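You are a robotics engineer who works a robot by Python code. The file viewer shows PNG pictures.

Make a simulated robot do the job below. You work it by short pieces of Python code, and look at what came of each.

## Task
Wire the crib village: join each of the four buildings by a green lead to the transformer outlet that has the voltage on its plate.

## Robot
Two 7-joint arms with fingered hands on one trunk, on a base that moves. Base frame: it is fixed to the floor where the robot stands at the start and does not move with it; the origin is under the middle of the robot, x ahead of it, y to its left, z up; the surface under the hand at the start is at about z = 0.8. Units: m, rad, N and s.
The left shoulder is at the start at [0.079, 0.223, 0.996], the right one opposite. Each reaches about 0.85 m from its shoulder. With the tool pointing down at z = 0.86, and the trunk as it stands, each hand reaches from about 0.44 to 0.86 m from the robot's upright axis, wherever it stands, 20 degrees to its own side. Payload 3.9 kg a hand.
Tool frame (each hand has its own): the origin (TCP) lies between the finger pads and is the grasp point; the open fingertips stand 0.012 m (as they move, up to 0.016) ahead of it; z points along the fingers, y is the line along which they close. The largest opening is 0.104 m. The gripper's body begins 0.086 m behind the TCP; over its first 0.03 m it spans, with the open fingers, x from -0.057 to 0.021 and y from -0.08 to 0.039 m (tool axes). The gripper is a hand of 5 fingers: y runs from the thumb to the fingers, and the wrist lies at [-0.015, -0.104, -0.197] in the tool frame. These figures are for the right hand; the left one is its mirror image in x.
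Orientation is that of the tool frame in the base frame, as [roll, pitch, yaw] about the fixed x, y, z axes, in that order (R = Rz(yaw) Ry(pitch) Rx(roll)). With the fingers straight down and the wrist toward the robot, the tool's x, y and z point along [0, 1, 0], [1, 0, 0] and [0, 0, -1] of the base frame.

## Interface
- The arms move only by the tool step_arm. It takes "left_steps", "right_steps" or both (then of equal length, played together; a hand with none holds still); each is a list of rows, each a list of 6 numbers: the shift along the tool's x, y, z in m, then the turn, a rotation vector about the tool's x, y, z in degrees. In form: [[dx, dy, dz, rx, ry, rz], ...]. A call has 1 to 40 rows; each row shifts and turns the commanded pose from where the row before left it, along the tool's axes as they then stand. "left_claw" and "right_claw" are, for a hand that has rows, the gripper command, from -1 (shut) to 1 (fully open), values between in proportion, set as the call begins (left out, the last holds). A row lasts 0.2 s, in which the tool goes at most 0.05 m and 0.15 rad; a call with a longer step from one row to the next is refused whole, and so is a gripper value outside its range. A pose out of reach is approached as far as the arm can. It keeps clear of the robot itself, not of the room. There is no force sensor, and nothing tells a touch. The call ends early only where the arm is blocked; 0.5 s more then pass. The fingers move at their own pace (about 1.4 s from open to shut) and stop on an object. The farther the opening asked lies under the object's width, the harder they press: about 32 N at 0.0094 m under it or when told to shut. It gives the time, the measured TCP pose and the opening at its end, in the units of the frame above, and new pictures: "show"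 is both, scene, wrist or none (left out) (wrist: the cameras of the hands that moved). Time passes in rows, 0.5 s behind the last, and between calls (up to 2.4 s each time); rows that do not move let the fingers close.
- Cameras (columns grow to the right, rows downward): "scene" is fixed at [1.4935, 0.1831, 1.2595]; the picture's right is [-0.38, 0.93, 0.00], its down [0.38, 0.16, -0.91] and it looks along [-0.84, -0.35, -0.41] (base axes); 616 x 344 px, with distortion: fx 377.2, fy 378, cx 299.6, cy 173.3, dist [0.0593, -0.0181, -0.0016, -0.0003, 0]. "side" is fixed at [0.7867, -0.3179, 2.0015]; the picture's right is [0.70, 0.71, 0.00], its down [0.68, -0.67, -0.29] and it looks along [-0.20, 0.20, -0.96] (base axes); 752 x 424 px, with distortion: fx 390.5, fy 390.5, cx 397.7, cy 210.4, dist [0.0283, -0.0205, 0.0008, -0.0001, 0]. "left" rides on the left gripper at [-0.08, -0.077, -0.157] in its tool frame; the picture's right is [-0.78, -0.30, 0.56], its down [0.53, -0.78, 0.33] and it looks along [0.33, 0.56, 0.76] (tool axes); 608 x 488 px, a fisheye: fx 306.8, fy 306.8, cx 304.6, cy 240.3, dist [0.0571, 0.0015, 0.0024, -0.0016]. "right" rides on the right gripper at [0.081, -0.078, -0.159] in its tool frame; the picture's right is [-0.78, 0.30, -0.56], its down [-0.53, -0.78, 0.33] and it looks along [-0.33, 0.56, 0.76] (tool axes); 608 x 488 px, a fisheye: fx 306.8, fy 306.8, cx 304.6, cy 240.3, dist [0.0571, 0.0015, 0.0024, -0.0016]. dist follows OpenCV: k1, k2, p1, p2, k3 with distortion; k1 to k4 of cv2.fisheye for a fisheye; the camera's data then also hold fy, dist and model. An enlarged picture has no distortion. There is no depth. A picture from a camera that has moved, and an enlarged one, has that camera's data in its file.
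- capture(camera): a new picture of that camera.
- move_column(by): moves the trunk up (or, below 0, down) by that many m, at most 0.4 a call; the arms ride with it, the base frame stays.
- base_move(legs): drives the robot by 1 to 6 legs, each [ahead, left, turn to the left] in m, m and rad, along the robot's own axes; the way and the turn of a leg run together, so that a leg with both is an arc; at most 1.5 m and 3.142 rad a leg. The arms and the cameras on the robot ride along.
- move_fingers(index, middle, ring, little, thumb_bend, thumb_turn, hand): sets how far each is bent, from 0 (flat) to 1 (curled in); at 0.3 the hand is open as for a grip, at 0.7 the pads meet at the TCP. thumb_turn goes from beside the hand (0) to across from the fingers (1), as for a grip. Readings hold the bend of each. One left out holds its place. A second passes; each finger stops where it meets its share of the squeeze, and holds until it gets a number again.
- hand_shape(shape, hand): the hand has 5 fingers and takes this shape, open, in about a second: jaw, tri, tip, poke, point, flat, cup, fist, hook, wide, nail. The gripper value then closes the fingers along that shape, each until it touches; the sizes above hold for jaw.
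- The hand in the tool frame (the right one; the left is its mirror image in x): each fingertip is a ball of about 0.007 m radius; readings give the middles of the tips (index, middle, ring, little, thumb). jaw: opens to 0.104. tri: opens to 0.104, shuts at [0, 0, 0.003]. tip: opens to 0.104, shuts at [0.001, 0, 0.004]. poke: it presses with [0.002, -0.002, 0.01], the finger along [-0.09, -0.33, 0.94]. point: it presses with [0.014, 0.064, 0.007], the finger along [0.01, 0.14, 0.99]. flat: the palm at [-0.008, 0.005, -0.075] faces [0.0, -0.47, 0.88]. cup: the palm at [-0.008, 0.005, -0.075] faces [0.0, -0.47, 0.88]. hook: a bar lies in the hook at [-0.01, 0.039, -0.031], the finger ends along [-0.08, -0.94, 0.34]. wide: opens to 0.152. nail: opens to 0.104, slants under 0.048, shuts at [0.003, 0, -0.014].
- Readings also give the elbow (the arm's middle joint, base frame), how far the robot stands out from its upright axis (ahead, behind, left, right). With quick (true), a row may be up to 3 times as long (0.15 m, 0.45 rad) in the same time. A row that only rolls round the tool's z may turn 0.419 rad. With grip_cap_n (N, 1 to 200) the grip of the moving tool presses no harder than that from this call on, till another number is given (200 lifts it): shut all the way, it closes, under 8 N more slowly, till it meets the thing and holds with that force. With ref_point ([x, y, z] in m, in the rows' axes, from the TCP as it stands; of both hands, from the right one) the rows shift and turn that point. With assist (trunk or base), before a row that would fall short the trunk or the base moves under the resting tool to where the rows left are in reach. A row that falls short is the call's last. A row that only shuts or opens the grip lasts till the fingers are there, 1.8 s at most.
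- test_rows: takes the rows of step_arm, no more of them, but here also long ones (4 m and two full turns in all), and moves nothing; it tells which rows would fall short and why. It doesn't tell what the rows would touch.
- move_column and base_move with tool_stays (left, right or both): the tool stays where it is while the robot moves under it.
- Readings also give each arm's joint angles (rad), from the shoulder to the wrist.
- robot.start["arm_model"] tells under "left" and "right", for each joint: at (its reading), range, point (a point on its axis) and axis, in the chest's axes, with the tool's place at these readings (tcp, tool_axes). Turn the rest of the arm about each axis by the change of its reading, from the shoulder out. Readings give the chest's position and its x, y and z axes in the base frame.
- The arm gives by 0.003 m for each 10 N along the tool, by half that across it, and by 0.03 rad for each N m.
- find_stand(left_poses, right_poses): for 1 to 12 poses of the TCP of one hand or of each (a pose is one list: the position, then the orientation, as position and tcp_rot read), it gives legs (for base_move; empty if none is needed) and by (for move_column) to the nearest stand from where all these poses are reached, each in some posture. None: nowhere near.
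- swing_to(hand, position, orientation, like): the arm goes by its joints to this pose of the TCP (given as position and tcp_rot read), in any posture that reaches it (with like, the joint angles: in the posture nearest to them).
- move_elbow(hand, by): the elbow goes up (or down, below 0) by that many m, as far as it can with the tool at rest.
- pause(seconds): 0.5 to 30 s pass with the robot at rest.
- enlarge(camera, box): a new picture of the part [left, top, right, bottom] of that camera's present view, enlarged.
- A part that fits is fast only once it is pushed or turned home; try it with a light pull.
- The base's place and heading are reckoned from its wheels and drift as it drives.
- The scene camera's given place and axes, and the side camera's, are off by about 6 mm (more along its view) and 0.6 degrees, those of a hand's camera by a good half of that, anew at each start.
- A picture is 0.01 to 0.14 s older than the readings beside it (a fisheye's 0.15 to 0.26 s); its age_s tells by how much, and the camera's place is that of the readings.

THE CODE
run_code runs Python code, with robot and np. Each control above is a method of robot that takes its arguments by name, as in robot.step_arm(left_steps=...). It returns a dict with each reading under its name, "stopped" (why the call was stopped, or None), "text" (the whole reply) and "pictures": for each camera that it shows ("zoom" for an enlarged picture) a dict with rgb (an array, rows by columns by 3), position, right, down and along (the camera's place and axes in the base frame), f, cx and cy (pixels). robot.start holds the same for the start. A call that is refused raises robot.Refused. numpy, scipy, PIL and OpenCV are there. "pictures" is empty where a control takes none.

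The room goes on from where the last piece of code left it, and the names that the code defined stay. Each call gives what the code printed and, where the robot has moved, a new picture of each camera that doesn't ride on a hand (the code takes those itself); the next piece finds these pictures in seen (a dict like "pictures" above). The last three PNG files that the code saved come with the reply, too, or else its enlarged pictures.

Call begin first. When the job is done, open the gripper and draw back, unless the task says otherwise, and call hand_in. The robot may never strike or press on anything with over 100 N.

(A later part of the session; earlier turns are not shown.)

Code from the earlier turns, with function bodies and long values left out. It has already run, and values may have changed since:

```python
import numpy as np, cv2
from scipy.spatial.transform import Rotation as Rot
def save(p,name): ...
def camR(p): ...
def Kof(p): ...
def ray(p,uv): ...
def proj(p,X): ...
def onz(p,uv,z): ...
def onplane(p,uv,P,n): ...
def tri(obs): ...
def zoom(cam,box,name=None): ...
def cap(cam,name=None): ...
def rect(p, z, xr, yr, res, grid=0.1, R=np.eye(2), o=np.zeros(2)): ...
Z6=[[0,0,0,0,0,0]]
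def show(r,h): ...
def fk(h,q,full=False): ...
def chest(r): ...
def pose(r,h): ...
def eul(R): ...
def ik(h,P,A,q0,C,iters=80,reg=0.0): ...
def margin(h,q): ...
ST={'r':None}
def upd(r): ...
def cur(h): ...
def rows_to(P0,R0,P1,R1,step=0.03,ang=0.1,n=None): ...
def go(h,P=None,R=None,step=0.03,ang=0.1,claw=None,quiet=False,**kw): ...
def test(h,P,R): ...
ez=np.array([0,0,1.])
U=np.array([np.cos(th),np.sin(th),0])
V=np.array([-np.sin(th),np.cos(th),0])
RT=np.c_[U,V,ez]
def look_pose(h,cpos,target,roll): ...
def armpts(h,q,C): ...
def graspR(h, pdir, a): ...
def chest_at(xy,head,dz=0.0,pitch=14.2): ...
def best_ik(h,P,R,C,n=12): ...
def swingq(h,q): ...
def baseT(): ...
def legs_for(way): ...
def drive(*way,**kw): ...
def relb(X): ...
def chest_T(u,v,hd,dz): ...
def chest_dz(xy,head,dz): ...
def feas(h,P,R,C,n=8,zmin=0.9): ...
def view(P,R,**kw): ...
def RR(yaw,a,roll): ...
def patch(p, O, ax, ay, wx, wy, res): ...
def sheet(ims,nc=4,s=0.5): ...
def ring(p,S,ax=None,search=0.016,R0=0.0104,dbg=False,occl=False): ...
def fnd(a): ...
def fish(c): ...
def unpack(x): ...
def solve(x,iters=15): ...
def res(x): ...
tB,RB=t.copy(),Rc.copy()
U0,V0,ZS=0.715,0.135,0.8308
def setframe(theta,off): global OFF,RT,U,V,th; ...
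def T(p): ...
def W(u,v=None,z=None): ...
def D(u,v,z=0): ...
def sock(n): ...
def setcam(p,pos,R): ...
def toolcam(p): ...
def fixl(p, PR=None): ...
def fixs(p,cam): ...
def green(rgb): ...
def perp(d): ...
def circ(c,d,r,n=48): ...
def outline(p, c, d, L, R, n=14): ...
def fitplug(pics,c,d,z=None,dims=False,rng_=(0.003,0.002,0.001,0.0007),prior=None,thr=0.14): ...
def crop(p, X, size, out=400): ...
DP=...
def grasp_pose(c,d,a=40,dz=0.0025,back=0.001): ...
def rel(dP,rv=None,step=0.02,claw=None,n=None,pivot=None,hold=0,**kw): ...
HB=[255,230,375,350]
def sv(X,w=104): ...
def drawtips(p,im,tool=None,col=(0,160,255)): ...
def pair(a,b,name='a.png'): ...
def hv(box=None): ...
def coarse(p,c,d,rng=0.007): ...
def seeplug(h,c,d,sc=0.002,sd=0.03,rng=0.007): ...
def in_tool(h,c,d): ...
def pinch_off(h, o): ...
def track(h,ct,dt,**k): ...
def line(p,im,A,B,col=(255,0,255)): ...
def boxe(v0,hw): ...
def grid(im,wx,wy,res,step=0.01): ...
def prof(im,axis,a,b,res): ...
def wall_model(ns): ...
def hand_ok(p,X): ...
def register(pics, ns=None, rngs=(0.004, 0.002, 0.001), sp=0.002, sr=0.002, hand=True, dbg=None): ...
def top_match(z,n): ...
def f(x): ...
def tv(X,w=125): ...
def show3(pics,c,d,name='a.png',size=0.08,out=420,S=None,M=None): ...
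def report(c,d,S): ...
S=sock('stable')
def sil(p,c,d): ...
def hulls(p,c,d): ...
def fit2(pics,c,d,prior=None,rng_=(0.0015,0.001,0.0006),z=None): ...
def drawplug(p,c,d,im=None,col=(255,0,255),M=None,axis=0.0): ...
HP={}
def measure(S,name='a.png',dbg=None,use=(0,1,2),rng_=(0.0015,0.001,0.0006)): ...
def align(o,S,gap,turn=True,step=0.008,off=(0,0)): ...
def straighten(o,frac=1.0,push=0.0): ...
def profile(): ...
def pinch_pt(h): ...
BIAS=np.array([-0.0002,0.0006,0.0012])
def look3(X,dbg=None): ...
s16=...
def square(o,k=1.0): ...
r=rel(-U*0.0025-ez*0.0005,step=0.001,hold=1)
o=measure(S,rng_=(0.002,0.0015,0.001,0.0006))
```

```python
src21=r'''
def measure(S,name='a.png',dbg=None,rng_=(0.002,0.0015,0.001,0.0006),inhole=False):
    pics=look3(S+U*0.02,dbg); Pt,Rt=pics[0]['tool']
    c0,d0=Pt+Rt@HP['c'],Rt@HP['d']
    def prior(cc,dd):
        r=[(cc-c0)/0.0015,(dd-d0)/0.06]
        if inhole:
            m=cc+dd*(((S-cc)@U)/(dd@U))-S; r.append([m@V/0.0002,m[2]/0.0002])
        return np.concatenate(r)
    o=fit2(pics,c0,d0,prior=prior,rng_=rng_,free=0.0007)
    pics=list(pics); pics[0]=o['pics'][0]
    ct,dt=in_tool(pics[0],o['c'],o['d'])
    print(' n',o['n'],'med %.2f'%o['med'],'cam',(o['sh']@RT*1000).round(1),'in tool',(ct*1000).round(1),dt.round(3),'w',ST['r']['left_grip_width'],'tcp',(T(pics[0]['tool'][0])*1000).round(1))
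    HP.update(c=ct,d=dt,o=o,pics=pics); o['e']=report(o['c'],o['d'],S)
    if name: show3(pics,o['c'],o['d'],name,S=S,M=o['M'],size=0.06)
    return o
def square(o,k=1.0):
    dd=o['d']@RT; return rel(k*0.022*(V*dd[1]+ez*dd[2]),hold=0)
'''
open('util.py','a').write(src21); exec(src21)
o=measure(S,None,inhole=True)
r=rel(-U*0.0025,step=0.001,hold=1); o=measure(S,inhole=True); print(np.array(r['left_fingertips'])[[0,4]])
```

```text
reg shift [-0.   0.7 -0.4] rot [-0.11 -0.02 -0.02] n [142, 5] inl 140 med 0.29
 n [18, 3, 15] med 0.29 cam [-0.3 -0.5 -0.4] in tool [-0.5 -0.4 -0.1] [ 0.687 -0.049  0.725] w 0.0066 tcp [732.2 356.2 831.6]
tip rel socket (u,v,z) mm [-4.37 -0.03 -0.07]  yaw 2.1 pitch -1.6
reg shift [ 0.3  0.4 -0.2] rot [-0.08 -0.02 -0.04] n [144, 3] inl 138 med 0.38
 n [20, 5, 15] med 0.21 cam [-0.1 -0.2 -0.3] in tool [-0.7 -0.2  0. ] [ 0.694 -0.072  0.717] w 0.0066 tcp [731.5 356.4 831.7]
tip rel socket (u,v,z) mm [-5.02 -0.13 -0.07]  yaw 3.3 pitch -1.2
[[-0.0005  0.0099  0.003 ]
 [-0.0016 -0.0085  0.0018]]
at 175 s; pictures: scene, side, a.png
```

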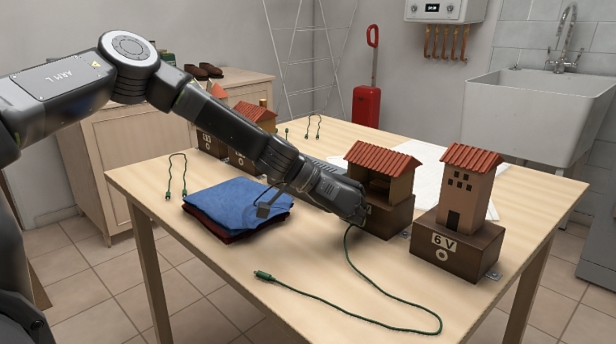

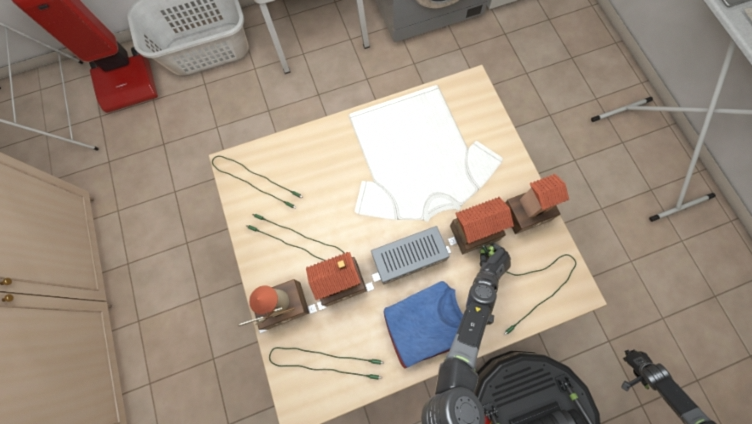

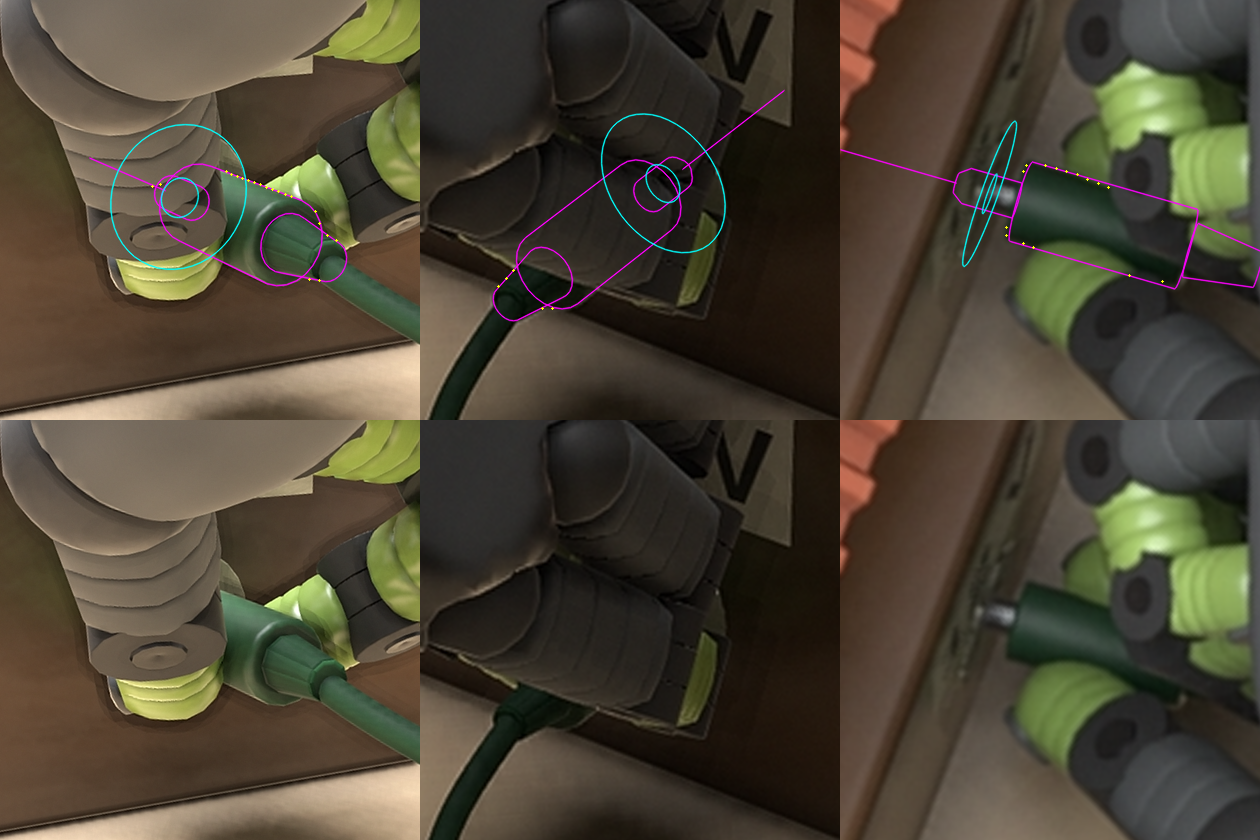

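```python
r=rel(-V*0.0018-ez*0.0005,step=0.001,hold=2); o=measure(S,inhole=True); print(np.array(r['left_fingertips'])[[0,4]], T(cur('left')[0]))
```

```text
reg shift [-0.   0.3 -0.4] rot [-0.08 -0.03  0.  ] n [145, 4] inl 143 med 0.32
 n [21, 5, 14] med 0.16 cam [-0.1 -0.2 -0.5] in tool [-0.8  0.2  0. ] [ 0.704 -0.053  0.709] w 0.0066 tcp [731.2 355.5 831.5]
tip rel socket (u,v,z) mm [-5.25 -0.12  0.01]  yaw 2.1 pitch -0.3
[[-0.0016  0.0113  0.0033]
 [-0.0011 -0.0085  0.0018]] [0.7316 0.3542 0.8312]
at 176 s; pictures: scene, side, a.png
```

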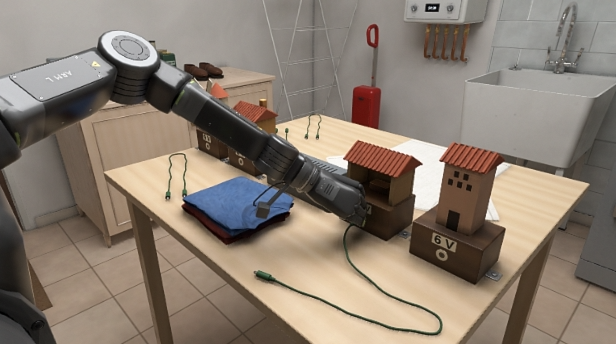

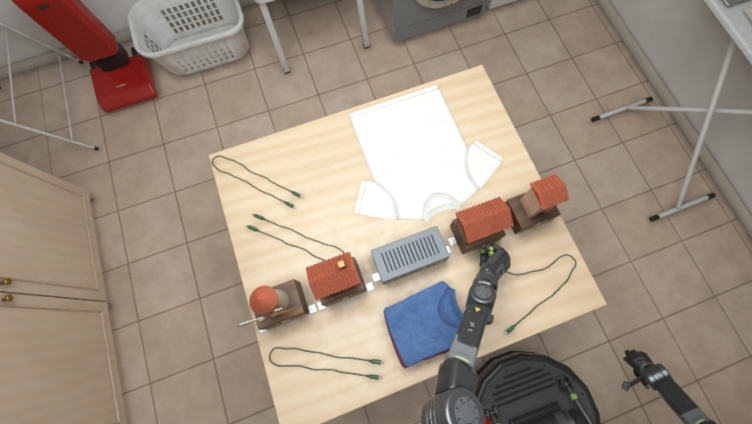

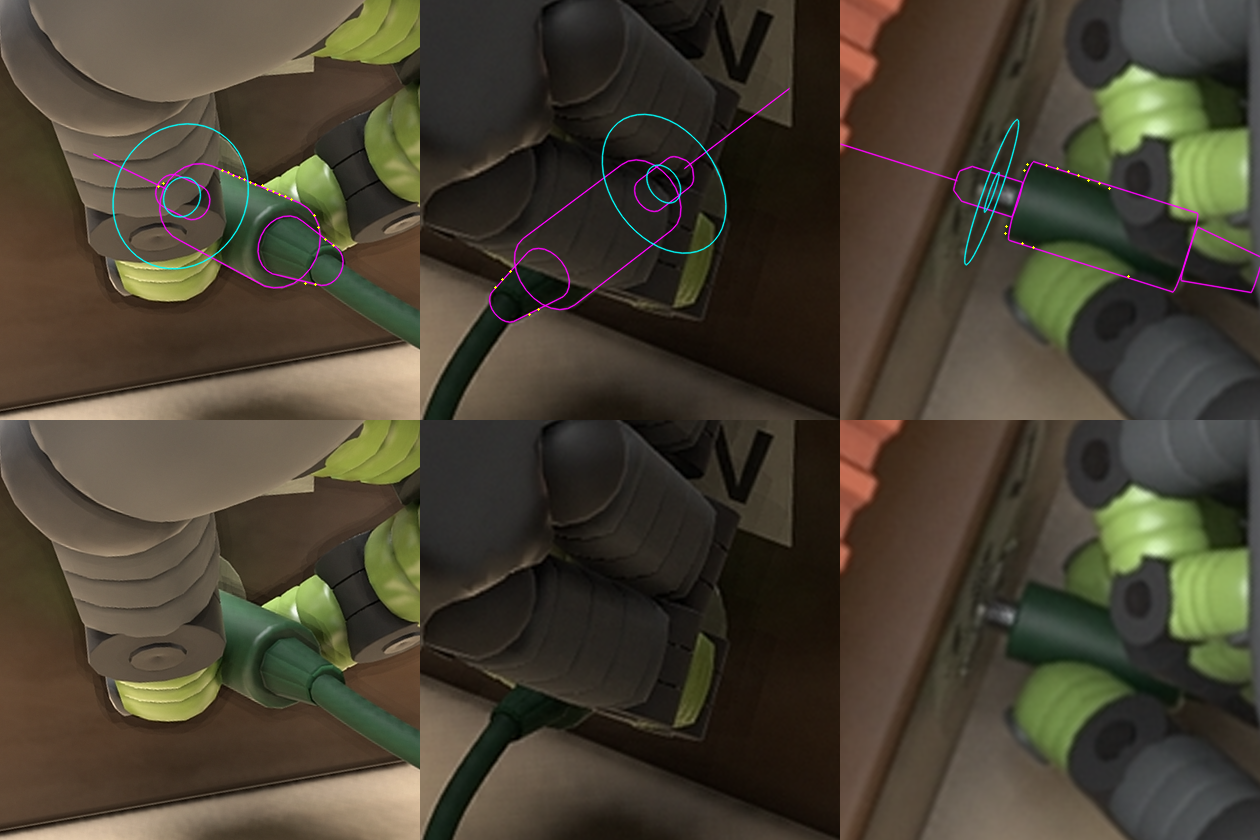

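```python
r=rel(-U*0.003-V*0.001,step=0.001,hold=2); o=measure(S,inhole=True); print(np.array(r['left_fingertips'])[[0,4]], T(cur('left')[0]),np.degrees(Rot.from_matrix(cur('left')[1]@graspR('left',-U,45).T).as_rotvec()@RT))
```

```text
reg shift [-0.5  0.1 -0.7] rot [-0.11 -0.04  0.04] n [146, 3] inl 143 med 0.32
 n [19, 4, 16] med 0.19 cam [-0.4 -0.5  0. ] in tool [-0.1  0.9  0.8] [ 0.713 -0.009  0.701] w 0.0066 tcp [727.9 354.  831.4]
tip rel socket (u,v,z) mm [-9.5   0.11  0.1 ]  yaw -0.4 pitch 0.4
[[-0.0016  0.0113  0.0033]
 [-0.0011 -0.0085  0.0018]] [0.7294 0.3532 0.8321] [ 0.3074 -0.0818 -0.9415]
at 177 s; pictures: scene, side, a.png
```

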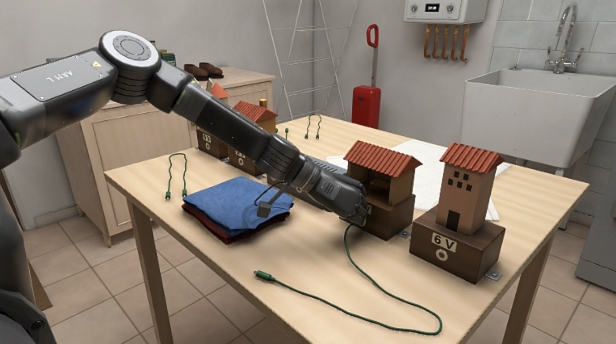

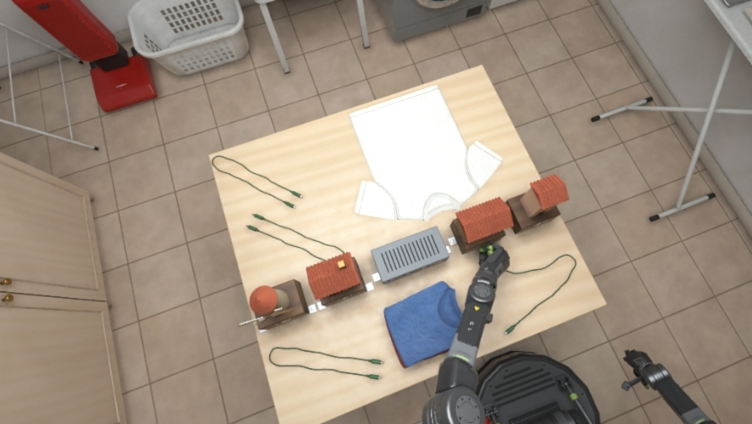

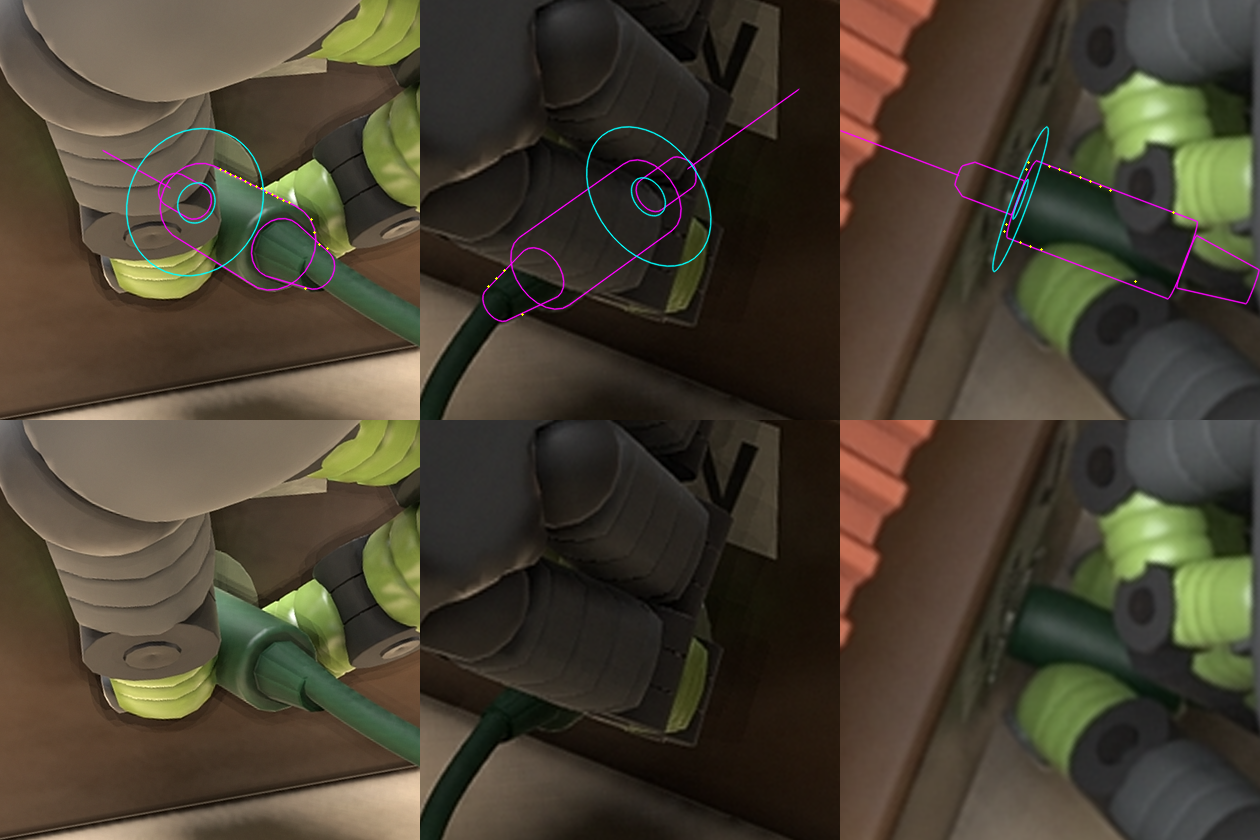

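```python
r=rel(-U*0.001,step=0.001,hold=1); o=measure(S,None,inhole=True)
r=rel(U*0.005,step=0.0015,hold=1); o=measure(S,None,inhole=True)
r=rel(U*0.0015,step=0.001,hold=1); o=measure(S,inhole=True)
```

```text
reg shift [ 0.4  0.7 -0.5] rot [-0.07 -0.04 -0.03] n [144, 2] inl 144 med 0.32
 n [20, 3, 16] med 0.24 cam [-0.4 -0.3 -0.2] in tool [-0.6  0.3 -0.1] [ 0.708 -0.024  0.706] w 0.0066 tcp [726.9 354.8 831.2]
tip rel socket (u,v,z) mm [-9.59 -0.14  0.09]  yaw 0.5 pitch -0.1
reg shift [-0.7  0.  -0. ] rot [-0.1  -0.    0.03] n [148, 5] inl 149 med 0.34
 n [17, 4, 15] med 0.18 cam [ 0.3  0.1 -0.5] in tool [0.7 0.1 0.5] [0.706 0.006 0.708] w 0.0066 tcp [728.3 354.5 830.6]
tip rel socket (u,v,z) mm [-9.57  0.13 -0.13]  yaw -1.1 pitch -0.2
reg shift [-0.6  0.4  0.6] rot [-0.07  0.02  0.01] n [148, 5] inl 148 med 0.35
 n [18, 2, 15] med 0.36 cam [ 0.1  0.  -0.4] in tool [1.1 0.9 1. ] [0.709 0.01  0.705] w 0.0066 tcp [728.9 353.7 830.6]
tip rel socket (u,v,z) mm [-9.55  0.02 -0.01]  yaw -1.3 pitch 0.3
at 180 s; pictures: scene, side, a.png
```

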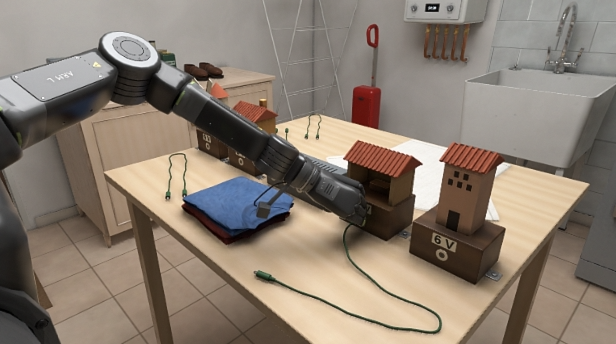

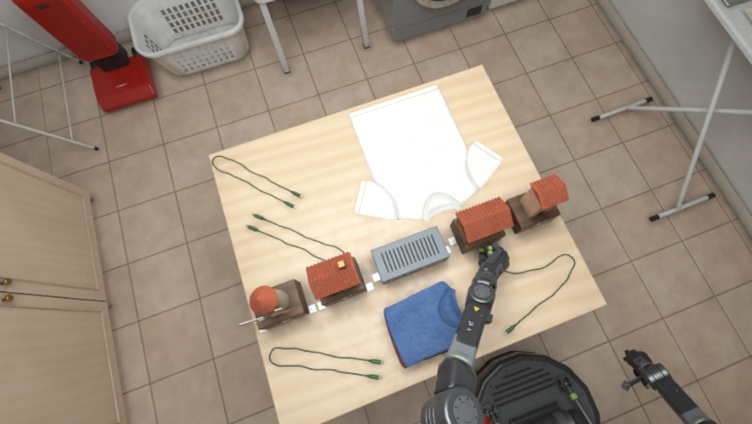

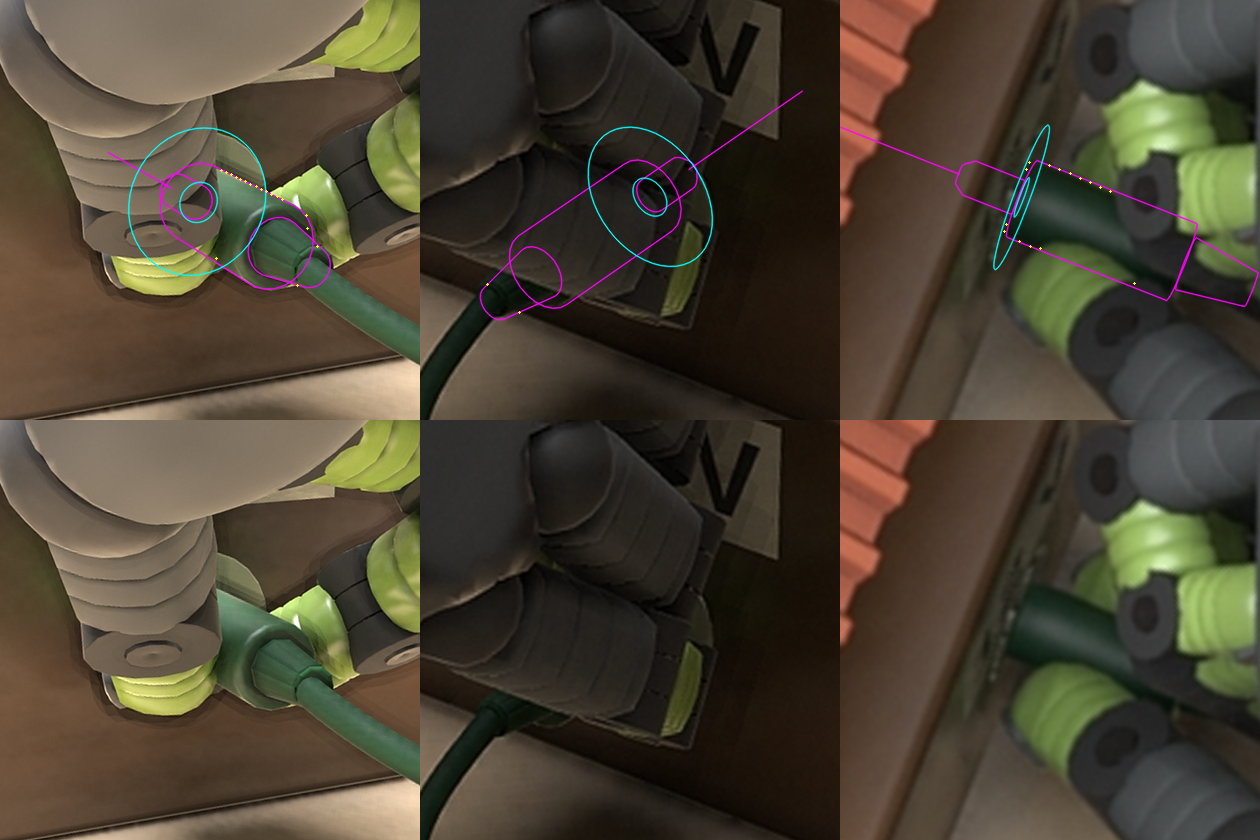

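```python
r=rel(-U*0.001,hold=0)
r=upd(robot.step_arm(left_steps=Z6*2,left_claw=-0.55)); show(r,'left')
r=rel(U*0.012+ez*0.025,step=0.007)
r=go('left',W(0.85,0.33,0.95),RR(30,40,0))
pp=[sv(S+U*0.02),tv(S+U*0.02)]
o=fit2(pp,S+U*0.0125,-U); report(o['c'],o['d'],S)
pe=[sv(W(0.96,0.33,0.808)),tv(W(0.96,0.33,0.808))]
o2=fit2(pe,DP[1]['c'],DP[1]['d'],rng_=(0.003,0.002,0.001),z=0.808); print(T(o2['c']),o2['d']@RT,o2['n'])
pair(drawplug(pp[0],o['c'],o['d']),drawplug(pe[1],o2['c'],o2['d']))
im=patch(pe[1],W(0.99,0.35,0.8024),V,U,0.1,0.06,0.0002); save(grid(im,0,0,0.0002,0.005),'b.png')
im=patch(pe[0],W(0.99,0.33,0.8024),V,U,0.1,0.06,0.0002); save(grid(im,0,0,0.0002,0.005),'c.png')
```

```text
left tip w 0.0258 bend [0.6, 0.94, 0.95, 0.97, 0.6, 1.0]
[[ 0.0002  0.0187  0.004 ]
 [ 0.0097 -0.0038 -0.0472]
 [ 0.0255 -0.0069 -0.0559]
 [ 0.0363 -0.008  -0.0626]
 [-0.0001 -0.0202  0.0037]]
left at [ 0.8859 -0.0479  0.9506] err [ 0.1625 -0.3303  0.6   ] ang [-0.12  0.03 -0.16] w 0.0254 q [2.25, 0.614, -2.166, 2.107, 0.815, -0.859, 0.637]
tip rel socket (u,v,z) mm [-9.31  0.23 -0.32]  yaw -2.1 pitch -1.0
[0.9653 0.3301 0.8083] [ 0.2862 -0.9582  0.0038] [30, 51]
at 185 s; pictures: scene, side, a.png, b.png, c.png
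```

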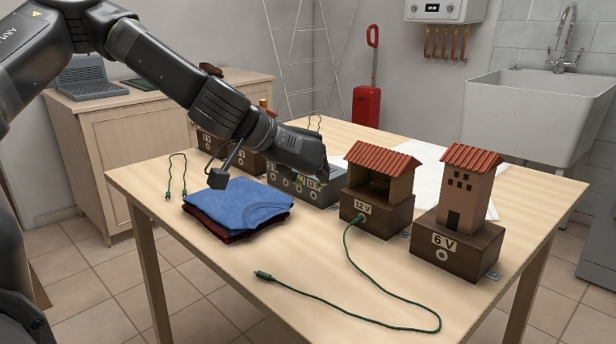

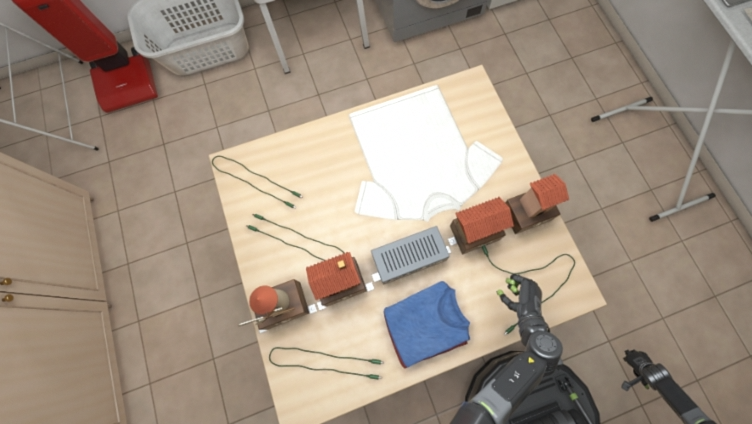

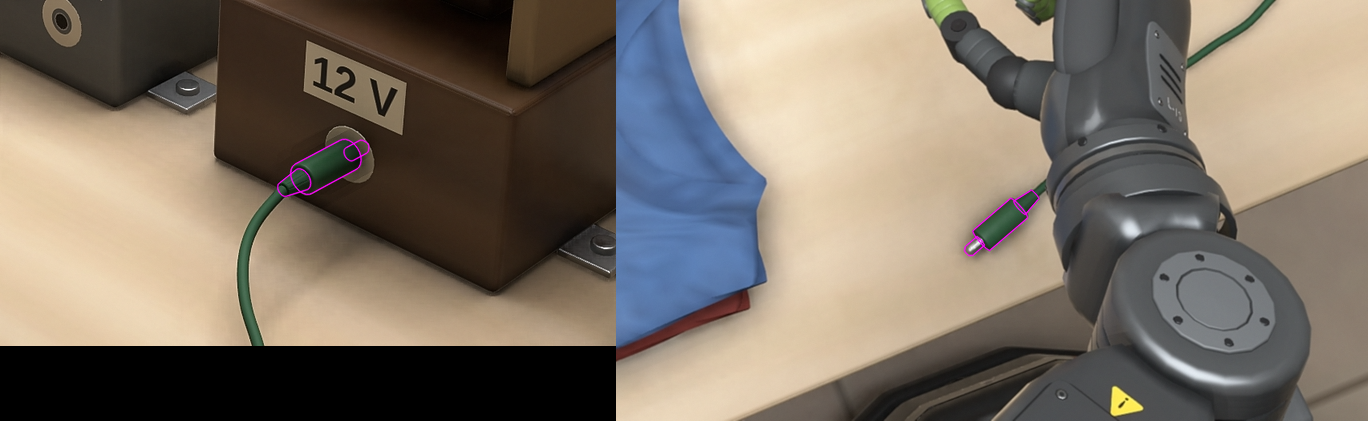

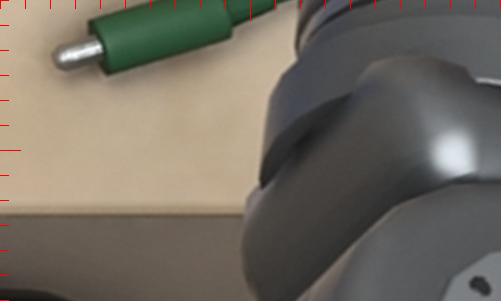

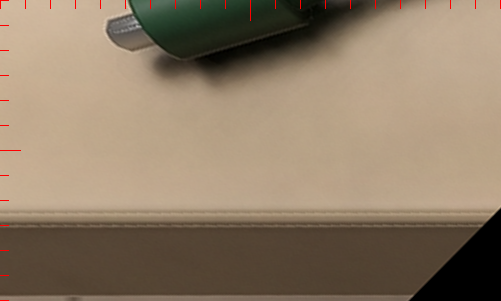

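```python
src22=r'''
PINCH=np.array([-0.0005,0,0.0037]); ZT=0.8024
def pinch_pt(h):
    Pt,Rt=h['tool']; return Pt+Rt@PINCH
def depth(c=None,d=None):
    c=HP['c'] if c is None else c; d=HP['d'] if d is None else d
    n=np.array([-d[2],0,d[0]]); n/=np.linalg.norm(n); return c@n*1000
def locate(cu,cv_,dang,z=0.8083,rng_=(0.004,0.003,0.002,0.001),cams='st',name=None):
    c=W(cu,cv_,z); d=D(np.cos(np.radians(dang)),np.sin(np.radians(dang)))
    pe=[{'s':sv,'t':tv}[k](c) for k in cams]
    c1,_=coarse(pe[-1],c,d,0.008); c=onz(pe[-1],proj(pe[-1],c1),z)
    o=fit2(pe,c,d,rng_=rng_,z=z); dd=o['d']@RT
    print('plug',T(o['c']),'dir %.1f'%np.degrees(np.arctan2(dd[1],dd[0])),o['n'],'med %.2f'%o['med'])
    if name: save(np.hstack([drawplug(crop(p,o['c'],0.12,400),o['c'],o['d']) for p in pe]),name)
    return o['c'],o['d']
def seeh(c,d,box=None):
    h=hv([265,225,395,355] if box is None else box)
    c1,s=coarse(h,c,d,0.006)
    o=fit2([h],c1,d,prior=lambda cc,dd:np.r_[(cc-c1)/0.001,(dd-d)/0.03,(dd[2]-d[2])/0.005],rng_=(0.001,0.0006))
    return h,o
def hover(c,d,a=40,hgt=0.025,claw=-0.62):
    dh=np.array([d[0],d[1],0]); dh/=np.linalg.norm(dh); Rg=graspR('left',dh,a); Pg=c-dh*0.0005-Rg@PINCH
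    r=go('left',Pg+0.09*ez,Rg,claw=claw)
    if np.linalg.norm(cur('left')[0]-Pg-0.09*ez)>0.006: print(r['text']); return None
    r=go('left',Pg+hgt*ez,Rg,step=0.015)
    h,o=seeh(c,d); print('apparent shift',((o['c']-c)@RT*1000).round(1),o['n'],'pinch off',pinch_off(h,o).round(1))
    save(drawtips(h,drawplug(h,o['c'],o['d'],M=o['M'][0])),'a.png'); return h,o
def descend(h,o,to=0.006):
    dP=o['c']-o['d']*0.0005+to*ez-pinch_pt(h)
    rel(dP*[1,1,0]); rel(dP*[0,0,1],step=0.007,hold=1)
    c,d=o['c'],o['d']; h,o=seeh(c,d,HB); print('pinch off',pinch_off(h,o).round(1),o['n'])
    return h,o
def grab(h,o,to=0.0012,cap_=10):
    dP=o['c']-o['d']*0.0005+to*ez-pinch_pt(h)
    rel(dP*[1,1,0]); rel(dP*[0,0,1],step=0.002,hold=1)
    h1,o1=seeh(o['c'],o['d'],HB); print('pinch off',pinch_off(h1,o1).round(1),o1['n']); im=drawtips(h1,drawplug(h1,o1['c'],o1['d']))
    r=upd(robot.step_arm(left_steps=Z6,left_claw=-1,grip_cap_n=cap_)); r=upd(robot.pause(seconds=0.5)); print('closed',r['left_grip_width'],np.array(r['left_fingertips'])[[0,4]].tolist())
    r=rel([0,0,0.014],step=0.005,hold=1); print('lifted',r['left_grip_width'],np.array(r['left_fingertips'])[[0,4]].tolist())
    HP['c'],HP['d']=in_tool(h1,o1['c'],o1['d']); HP['c'][1]=0; HP['c']=HP['c']+np.array([-0.0004,0,0.0005])
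    h2,o2=inhand(); pair(im,drawtips(h2,drawplug(h2,o2['c'],o2['d'],M=o2['M'][0])))
def inhand(rng_=(0.002,0.0012,0.0006)):
    # plug pose in the pinch from the hand camera alone; it lies between the fingertips
    h=hv(HB); Pt,Rt=h['tool']; c0,d0=Pt+Rt@HP['c'],Rt@HP['d']; ft=np.array(ST['r']['left_fingertips'])[[0,4]]; ym=ft[:,1].mean()+0.0004
    o=fit2([h],c0,d0,prior=lambda cc,dd:np.r_[(cc-c0)/0.003,(dd-d0)/0.06,(Rt[:,1]@(cc-Pt)-ym)/0.0005,(Rt[:,1]@dd)/0.03],rng_=rng_)
    HP['c'],HP['d']=in_tool(h,o['c'],o['d']); print('in hand',(HP['c']*1000).round(1),HP['d'].round(3),'depth %.1f'%depth(),o['n'],'w',ST['r']['left_grip_width'])
    return h,o
def edgeR(a=40,roll=20):
    return Rot.from_rotvec(V*np.radians(roll)).as_matrix()@graspR('left',-V,a)
'''
open('util.py','a').write(src22); exec(src22)
Re=edgeR(); print('tool y',Re[:,1]@RT,'(index side should be up)')
Pe=W(U0,0.10,0.885); C=chest(ST['r']); q=feas('left',Pe,Re,C,16); print(q,margin('left',q).min(),T(armpts('left',q,C)),'cam',T(Pe+Re@tB))
c,d=o2['c'],o2['d']
res_=hover(c,d)
```

```text
tool y [-0.9397 -0.      0.342 ] (index side should be up)
[ 1.6896  0.7139 -1.8697  1.56    0.3438 -1.3656  1.1012] 0.6415540888256293 [[1.335  0.1973 1.0924]
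 [1.0687 0.0056 1.0877]
 [0.8681 0.2152 1.0003]
 [0.715  0.1    0.885 ]] cam [0.8177 0.271  0.9203]
left at [ 0.9937 -0.086   0.9004] err [ 0.7452  2.053  -1.0929] ang [-0.   -0.11 -0.02] w 0.0187 q [2.084, 0.056, -2.058, 1.862, 1.47, -1.866, 1.756]
left at [ 0.9913 -0.0889  0.8378] err [-1.6548 -0.847   1.3071] ang [ 0.22 -0.18  0.13] w 0.0187 q [1.958, 0.021, -2.147, 1.827, 1.377, -1.808, 1.829]
apparent shift [ 2.   1.2 -3.7] [24] pinch off [ 2.1  3.6 29.2]
at 190 s; pictures: scene, side, a.png
```

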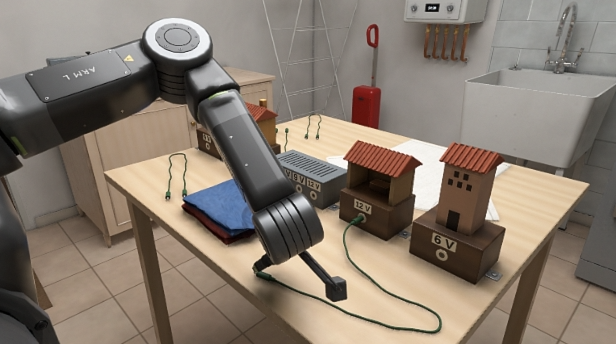

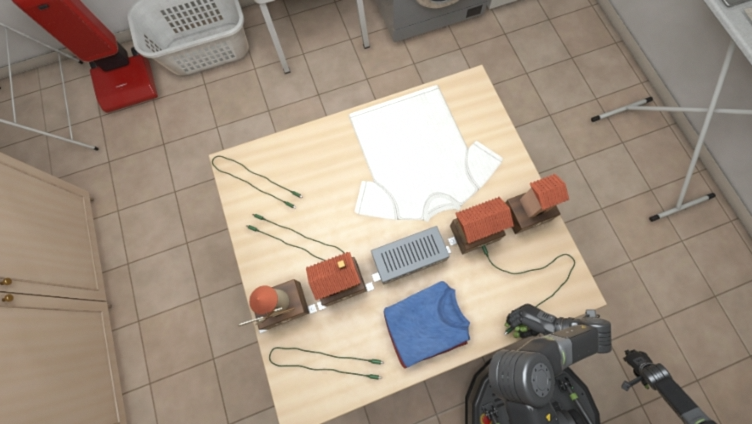

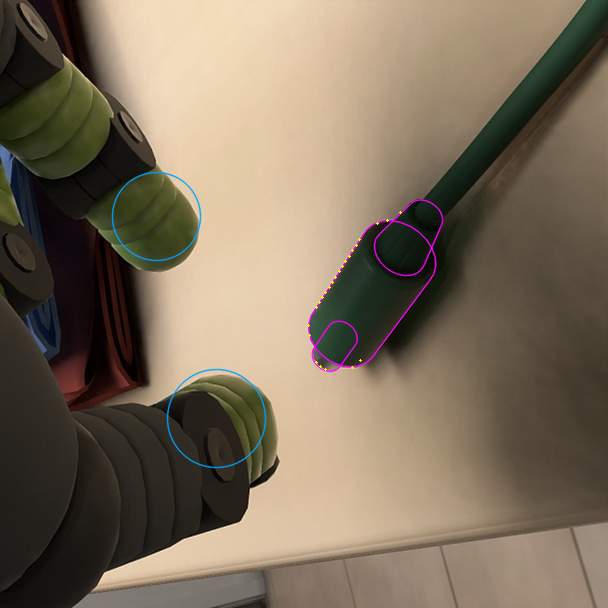

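```python
h,o=res_
h,o=descend(h,o)
grab(h,o)
```

```text
pinch off [-0.7  0.2  5.6] [22]
pinch off [-0.8 -0.8  1.9] [21]
closed 0.0039 [[-0.0011, 0.0106, 0.0047], [-0.0001, -0.0091, 0.0037]]
lifted 0.0047 [[-0.0014, 0.0099, 0.0042], [-0.0009, -0.0115, 0.0029]]
in hand [-1.5 -0.9  8.3] [0.782 0.013 0.623] depth 7.4 [20] w 0.0047
at 195 s; pictures: scene, side, a.png
```

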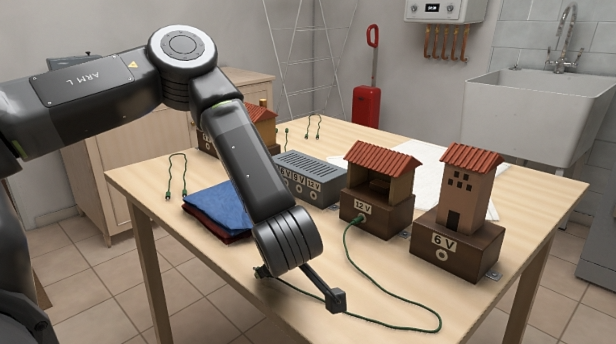

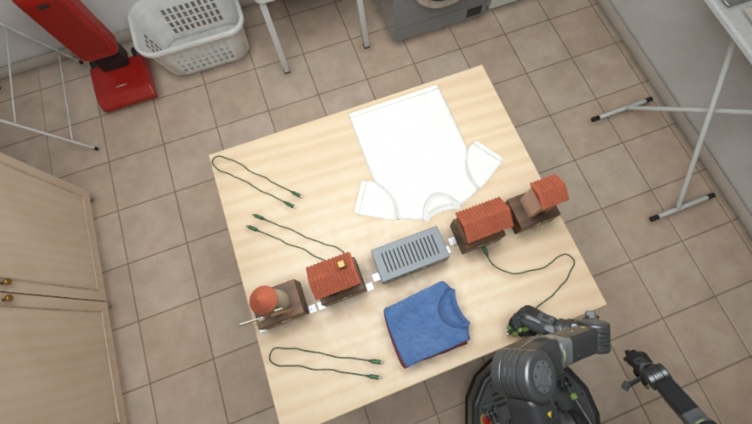

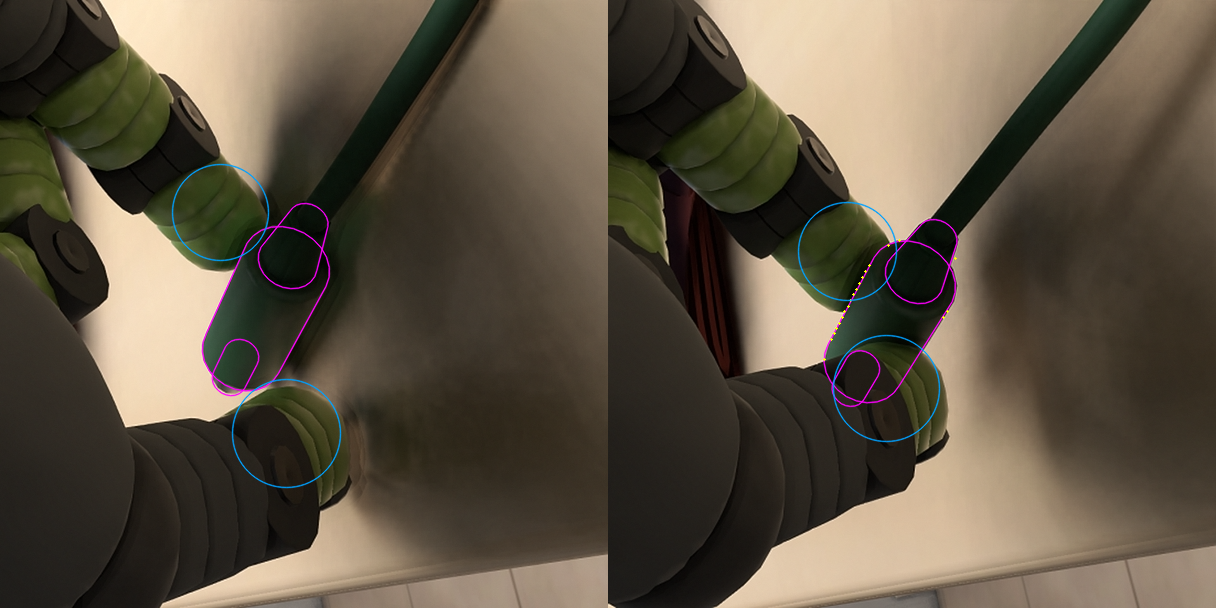

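```python
src23=r'''
ZTOP=ZS+0.044
def plug_to(c_t,R,**k):
    return go('left',c_t-RT@BIAS-R@HP['c'],R,**k)
def measure_edge(name='a.png',E=None):
    pf=fixl(cap('left')); h=hv(HB); Pt,Rt=h['tool']; c0,d0=Pt+Rt@HP['c'],Rt@HP['d']
    pics=[h,sv(c0),tv(c0)]
    ft=np.array(ST['r']['left_fingertips'])[[0,4]]
    sh=[]
    for p in pics[2:]:
        c1,s=coarse(p,c0,d0,0.005); sh.append(c1-c0)
    h['position']=h['position']+sh[0]; h['tool']=(Pt+sh[0],Rt); c0=c0+sh[0]
    o=fit2(pics,c0,d0,prior=lambda cc,dd:np.r_[(cc-c0)/0.003,(dd-d0)/0.06],rng_=(0.0025,0.0015,0.001,0.0006),free=0.002)
    HP['c'],HP['d']=in_tool(o['pics'][0],o['c'],o['d']); e=T(o['c'])-[U0,0,ZTOP+0.0059]; o['e']=e
    print('edge: plug (u,v,z) mm',(e*1000).round(1),'dir',(o['d']@RT).round(3),o['n'],'cam',((o['sh']+sh[0])@RT*1000).round(1),'| in hand',(HP['c']*1000).round(1),HP['d'].round(3),'depth %.1f'%depth(),'w',ST['r']['left_grip_width'])
    if name: show3(o['pics'],o['c'],o['d'],name,M=o['M'],size=0.07)
    return o
'''
open('util.py','a').write(src23); exec(src23)
P0,R0=cur('left')
r=go('left',W(0.94,0.30,0.89),R0,step=0.012)
r=plug_to(W(0.78,0.15,0.92),Re,step=0.015,ang=0.06)
r=plug_to(W(U0-0.001,0.12,ZTOP+0.0059+0.012),Re,step=0.012)
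o=measure_edge()
```

```text
left at [ 0.9595 -0.1082  0.8894] err [ 1.4653  0.7954 -0.6   ] ang [0. 0. 0.] w 0.0 q [2.068, 0.134, -2.126, 1.861, 1.388, -1.805, 1.702]
left at [ 0.7554 -0.1885  0.9285] err [-1.2356 -2.7009  2.5481] ang [ 0.1   0.08 -0.02] w 0.0 q [2.033, 0.635, -2.18, 1.871, 0.572, -1.538, 1.34]
left at [ 0.6845 -0.1856  0.8979] err [ 0.2922  3.3954 -0.7519] ang [ 0.1   0.08 -0.02] w 0.0 q [1.908, 0.6, -2.15, 1.574, 0.511, -1.34, 1.26]
edge: plug (u,v,z) mm [  0.5 125.8  14.9] dir [ 0.006 -0.997  0.081] [4, 7, 4] cam [-2.2 -3.4  1.4] | in hand [-4.1 -4.1  0. ] [0.815 0.02  0.579] depth 2.4 w 0.0
at 204 s; pictures: scene, side, a.png
```

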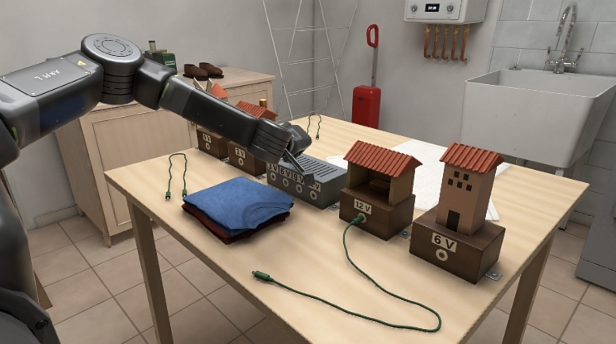

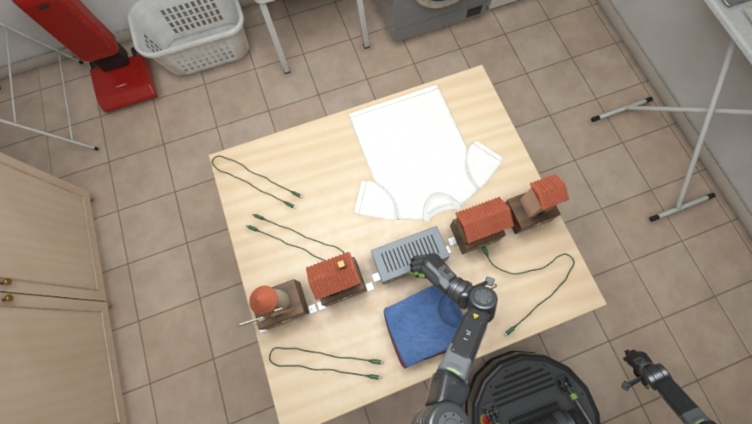

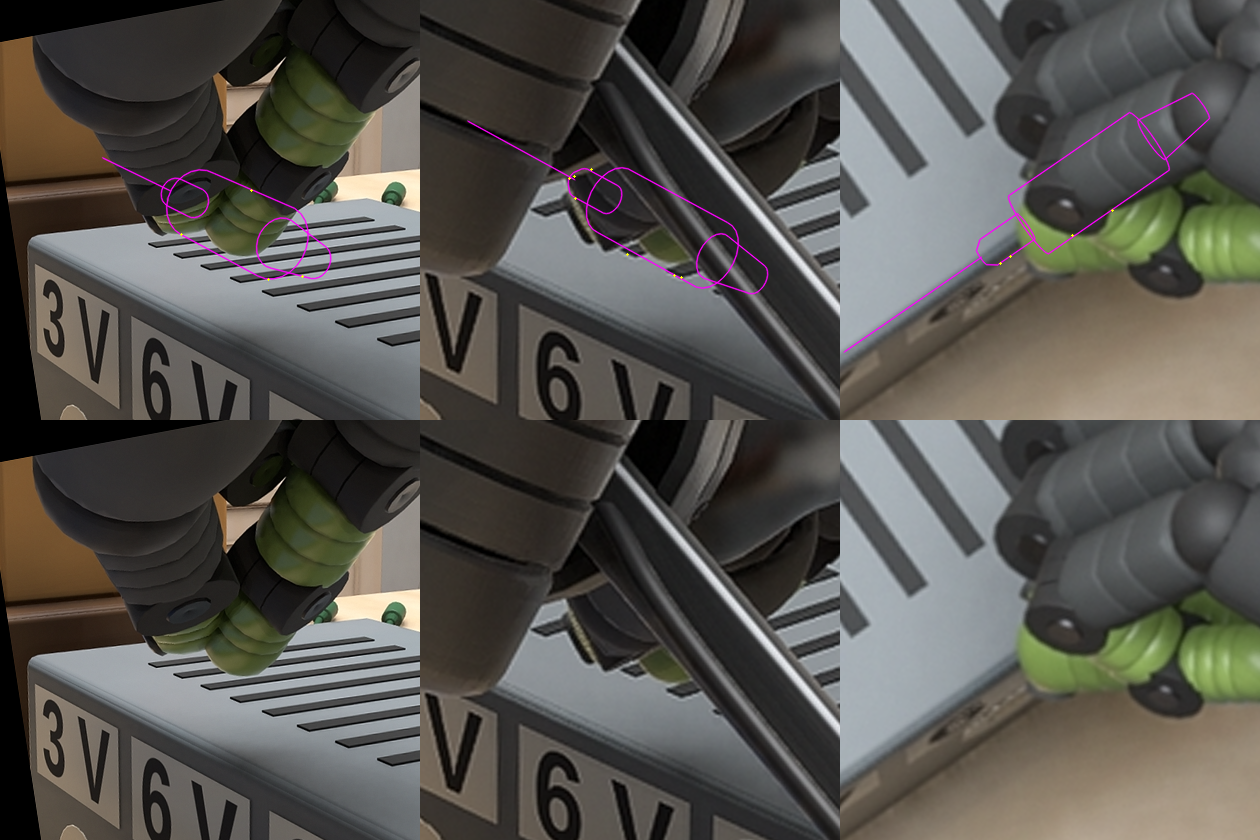

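```python
r=go('left',W(0.80,0.15,0.97),Re,claw=-0.6)
c,d=locate(0.965,0.33,-73,name='a.png')
Pe=W(1.0,0.33,0.812)
for roll in [20]:
  Re=edgeR(40,roll)
  for dz in [0.0,0.08]:
    for ub,vb,hd in [(1.38,0.42,180),(1.40,0.6,180),(1.40,0.75,180),(1.38,0.55,200),(1.38,0.7,200),(1.36,0.65,215),(1.3,0.75,225)]:
        C=chest_T(ub,vb,hd,dz); s=f'dz {dz} base {ub},{vb},{hd}: '
        for nm,P,R in [('edge',Pe,Re),('12V',W(0.735,0.21,0.832),graspR('left',-U,42))]:
            q=feas('left',P,R,C,8,0.8)
            s+=f' | {nm} '+('none' if q is None else f'{margin("left",q).min():.2f} j{margin("left",q).argmin()+1} {q.round(1)}')
        print(s)
```

```text
left at [ 0.7735 -0.1968  0.9705] err [ 1.3365 -0.9031  0.5   ] ang [ 0.32  0.01 -0.22] w 0.0222 q [2.068, 0.712, -2.068, 1.96, 0.6, -1.618, 1.237]
plug [0.9683 0.3285 0.8086] dir -74.0 [30, 1] med 0.23
dz 0.0 base 1.38,0.42,180:  | edge 0.01 j6 [ 2.3 -0.2 -2.1  2.3  1.4 -2.   2.3] | 12V 0.84 j4 [ 1.2  0.8 -0.8  1.7  1.4 -1.  -1.2]
dz 0.0 base 1.4,0.6,180:  | edge none | 12V 0.87 j5 [ 1.4  1.1 -1.   1.2  2.  -1.1 -1.9]
dz 0.0 base 1.4,0.75,180:  | edge none | 12V 0.39 j4 [ 1.7  0.9 -1.2  0.4  2.2 -1.4 -2.4]
dz 0.0 base 1.38,0.55,200:  | edge 0.14 j4 [ 2.6 -0.2 -2.3  2.4  1.  -1.6  2.2] | 12V 0.87 j2 [ 1.5  0.5 -1.   1.1  1.8 -1.1 -1.8]
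dz 0.0 base 1.38,0.7,200:  | edge 0.01 j4 [ 1.6  0.9 -1.7  2.5  0.1 -1.8  1. ] | 12V none
dz 0.0 base 1.36,0.65,215:  | edge 0.16 j6 [ 1.9  0.4 -1.9  2.4  0.3 -1.9  1.3] | 12V none
dz 0.0 base 1.3,0.75,225:  | edge 0.13 j4 [ 2.3  0.4 -2.4  2.4  0.3 -1.4  1.6] | 12V none
dz 0.08 base 1.38,0.42,180:  | edge 0.03 j6 [ 2.  -0.2 -2.3  2.1  1.2 -2.   2.3] | 12V 0.99 j4 [ 1.   0.8 -0.8  1.5  1.4 -0.9 -1.4]
dz 0.08 base 1.4,0.6,180:  | edge 0.07 j4 [ 0.4  0.7 -0.9  2.4 -0.6 -1.9  0.6] | 12V 0.94 j5 [ 1.2  0.9 -0.8  1.1  1.9 -1.  -2. ]
dz 0.08 base 1.4,0.75,180:  | edge 0.08 j4 [ 0.5  1.4 -1.   2.4 -0.2 -1.5  1.1] | 12V none
dz 0.08 base 1.38,0.55,200:  | edge 0.08 j3 [ 2.1 -0.3 -2.5  2.2  0.8 -1.7  2.2] | 12V 0.78 j2 [ 1.4  0.4 -1.1  0.8  1.9 -1.  -2. ]
dz 0.08 base 1.38,0.7,200:  | edge 0.21 j4 [ 1.7  0.7 -2.2  2.3  0.  -1.7  1.4] | 12V none
dz 0.08 base 1.36,0.65,215:  | edge 0.33 j4 [ 0.8  0.4 -1.2  2.2 -0.4 -1.6  0.5] | 12V none
dz 0.08 base 1.3,0.75,225:  | edge 0.32 j4 [ 0.6  0.5 -0.9  2.2 -0.2 -1.2  0.2] | 12V none
at 207 s; pictures: scene, side, a.png
```

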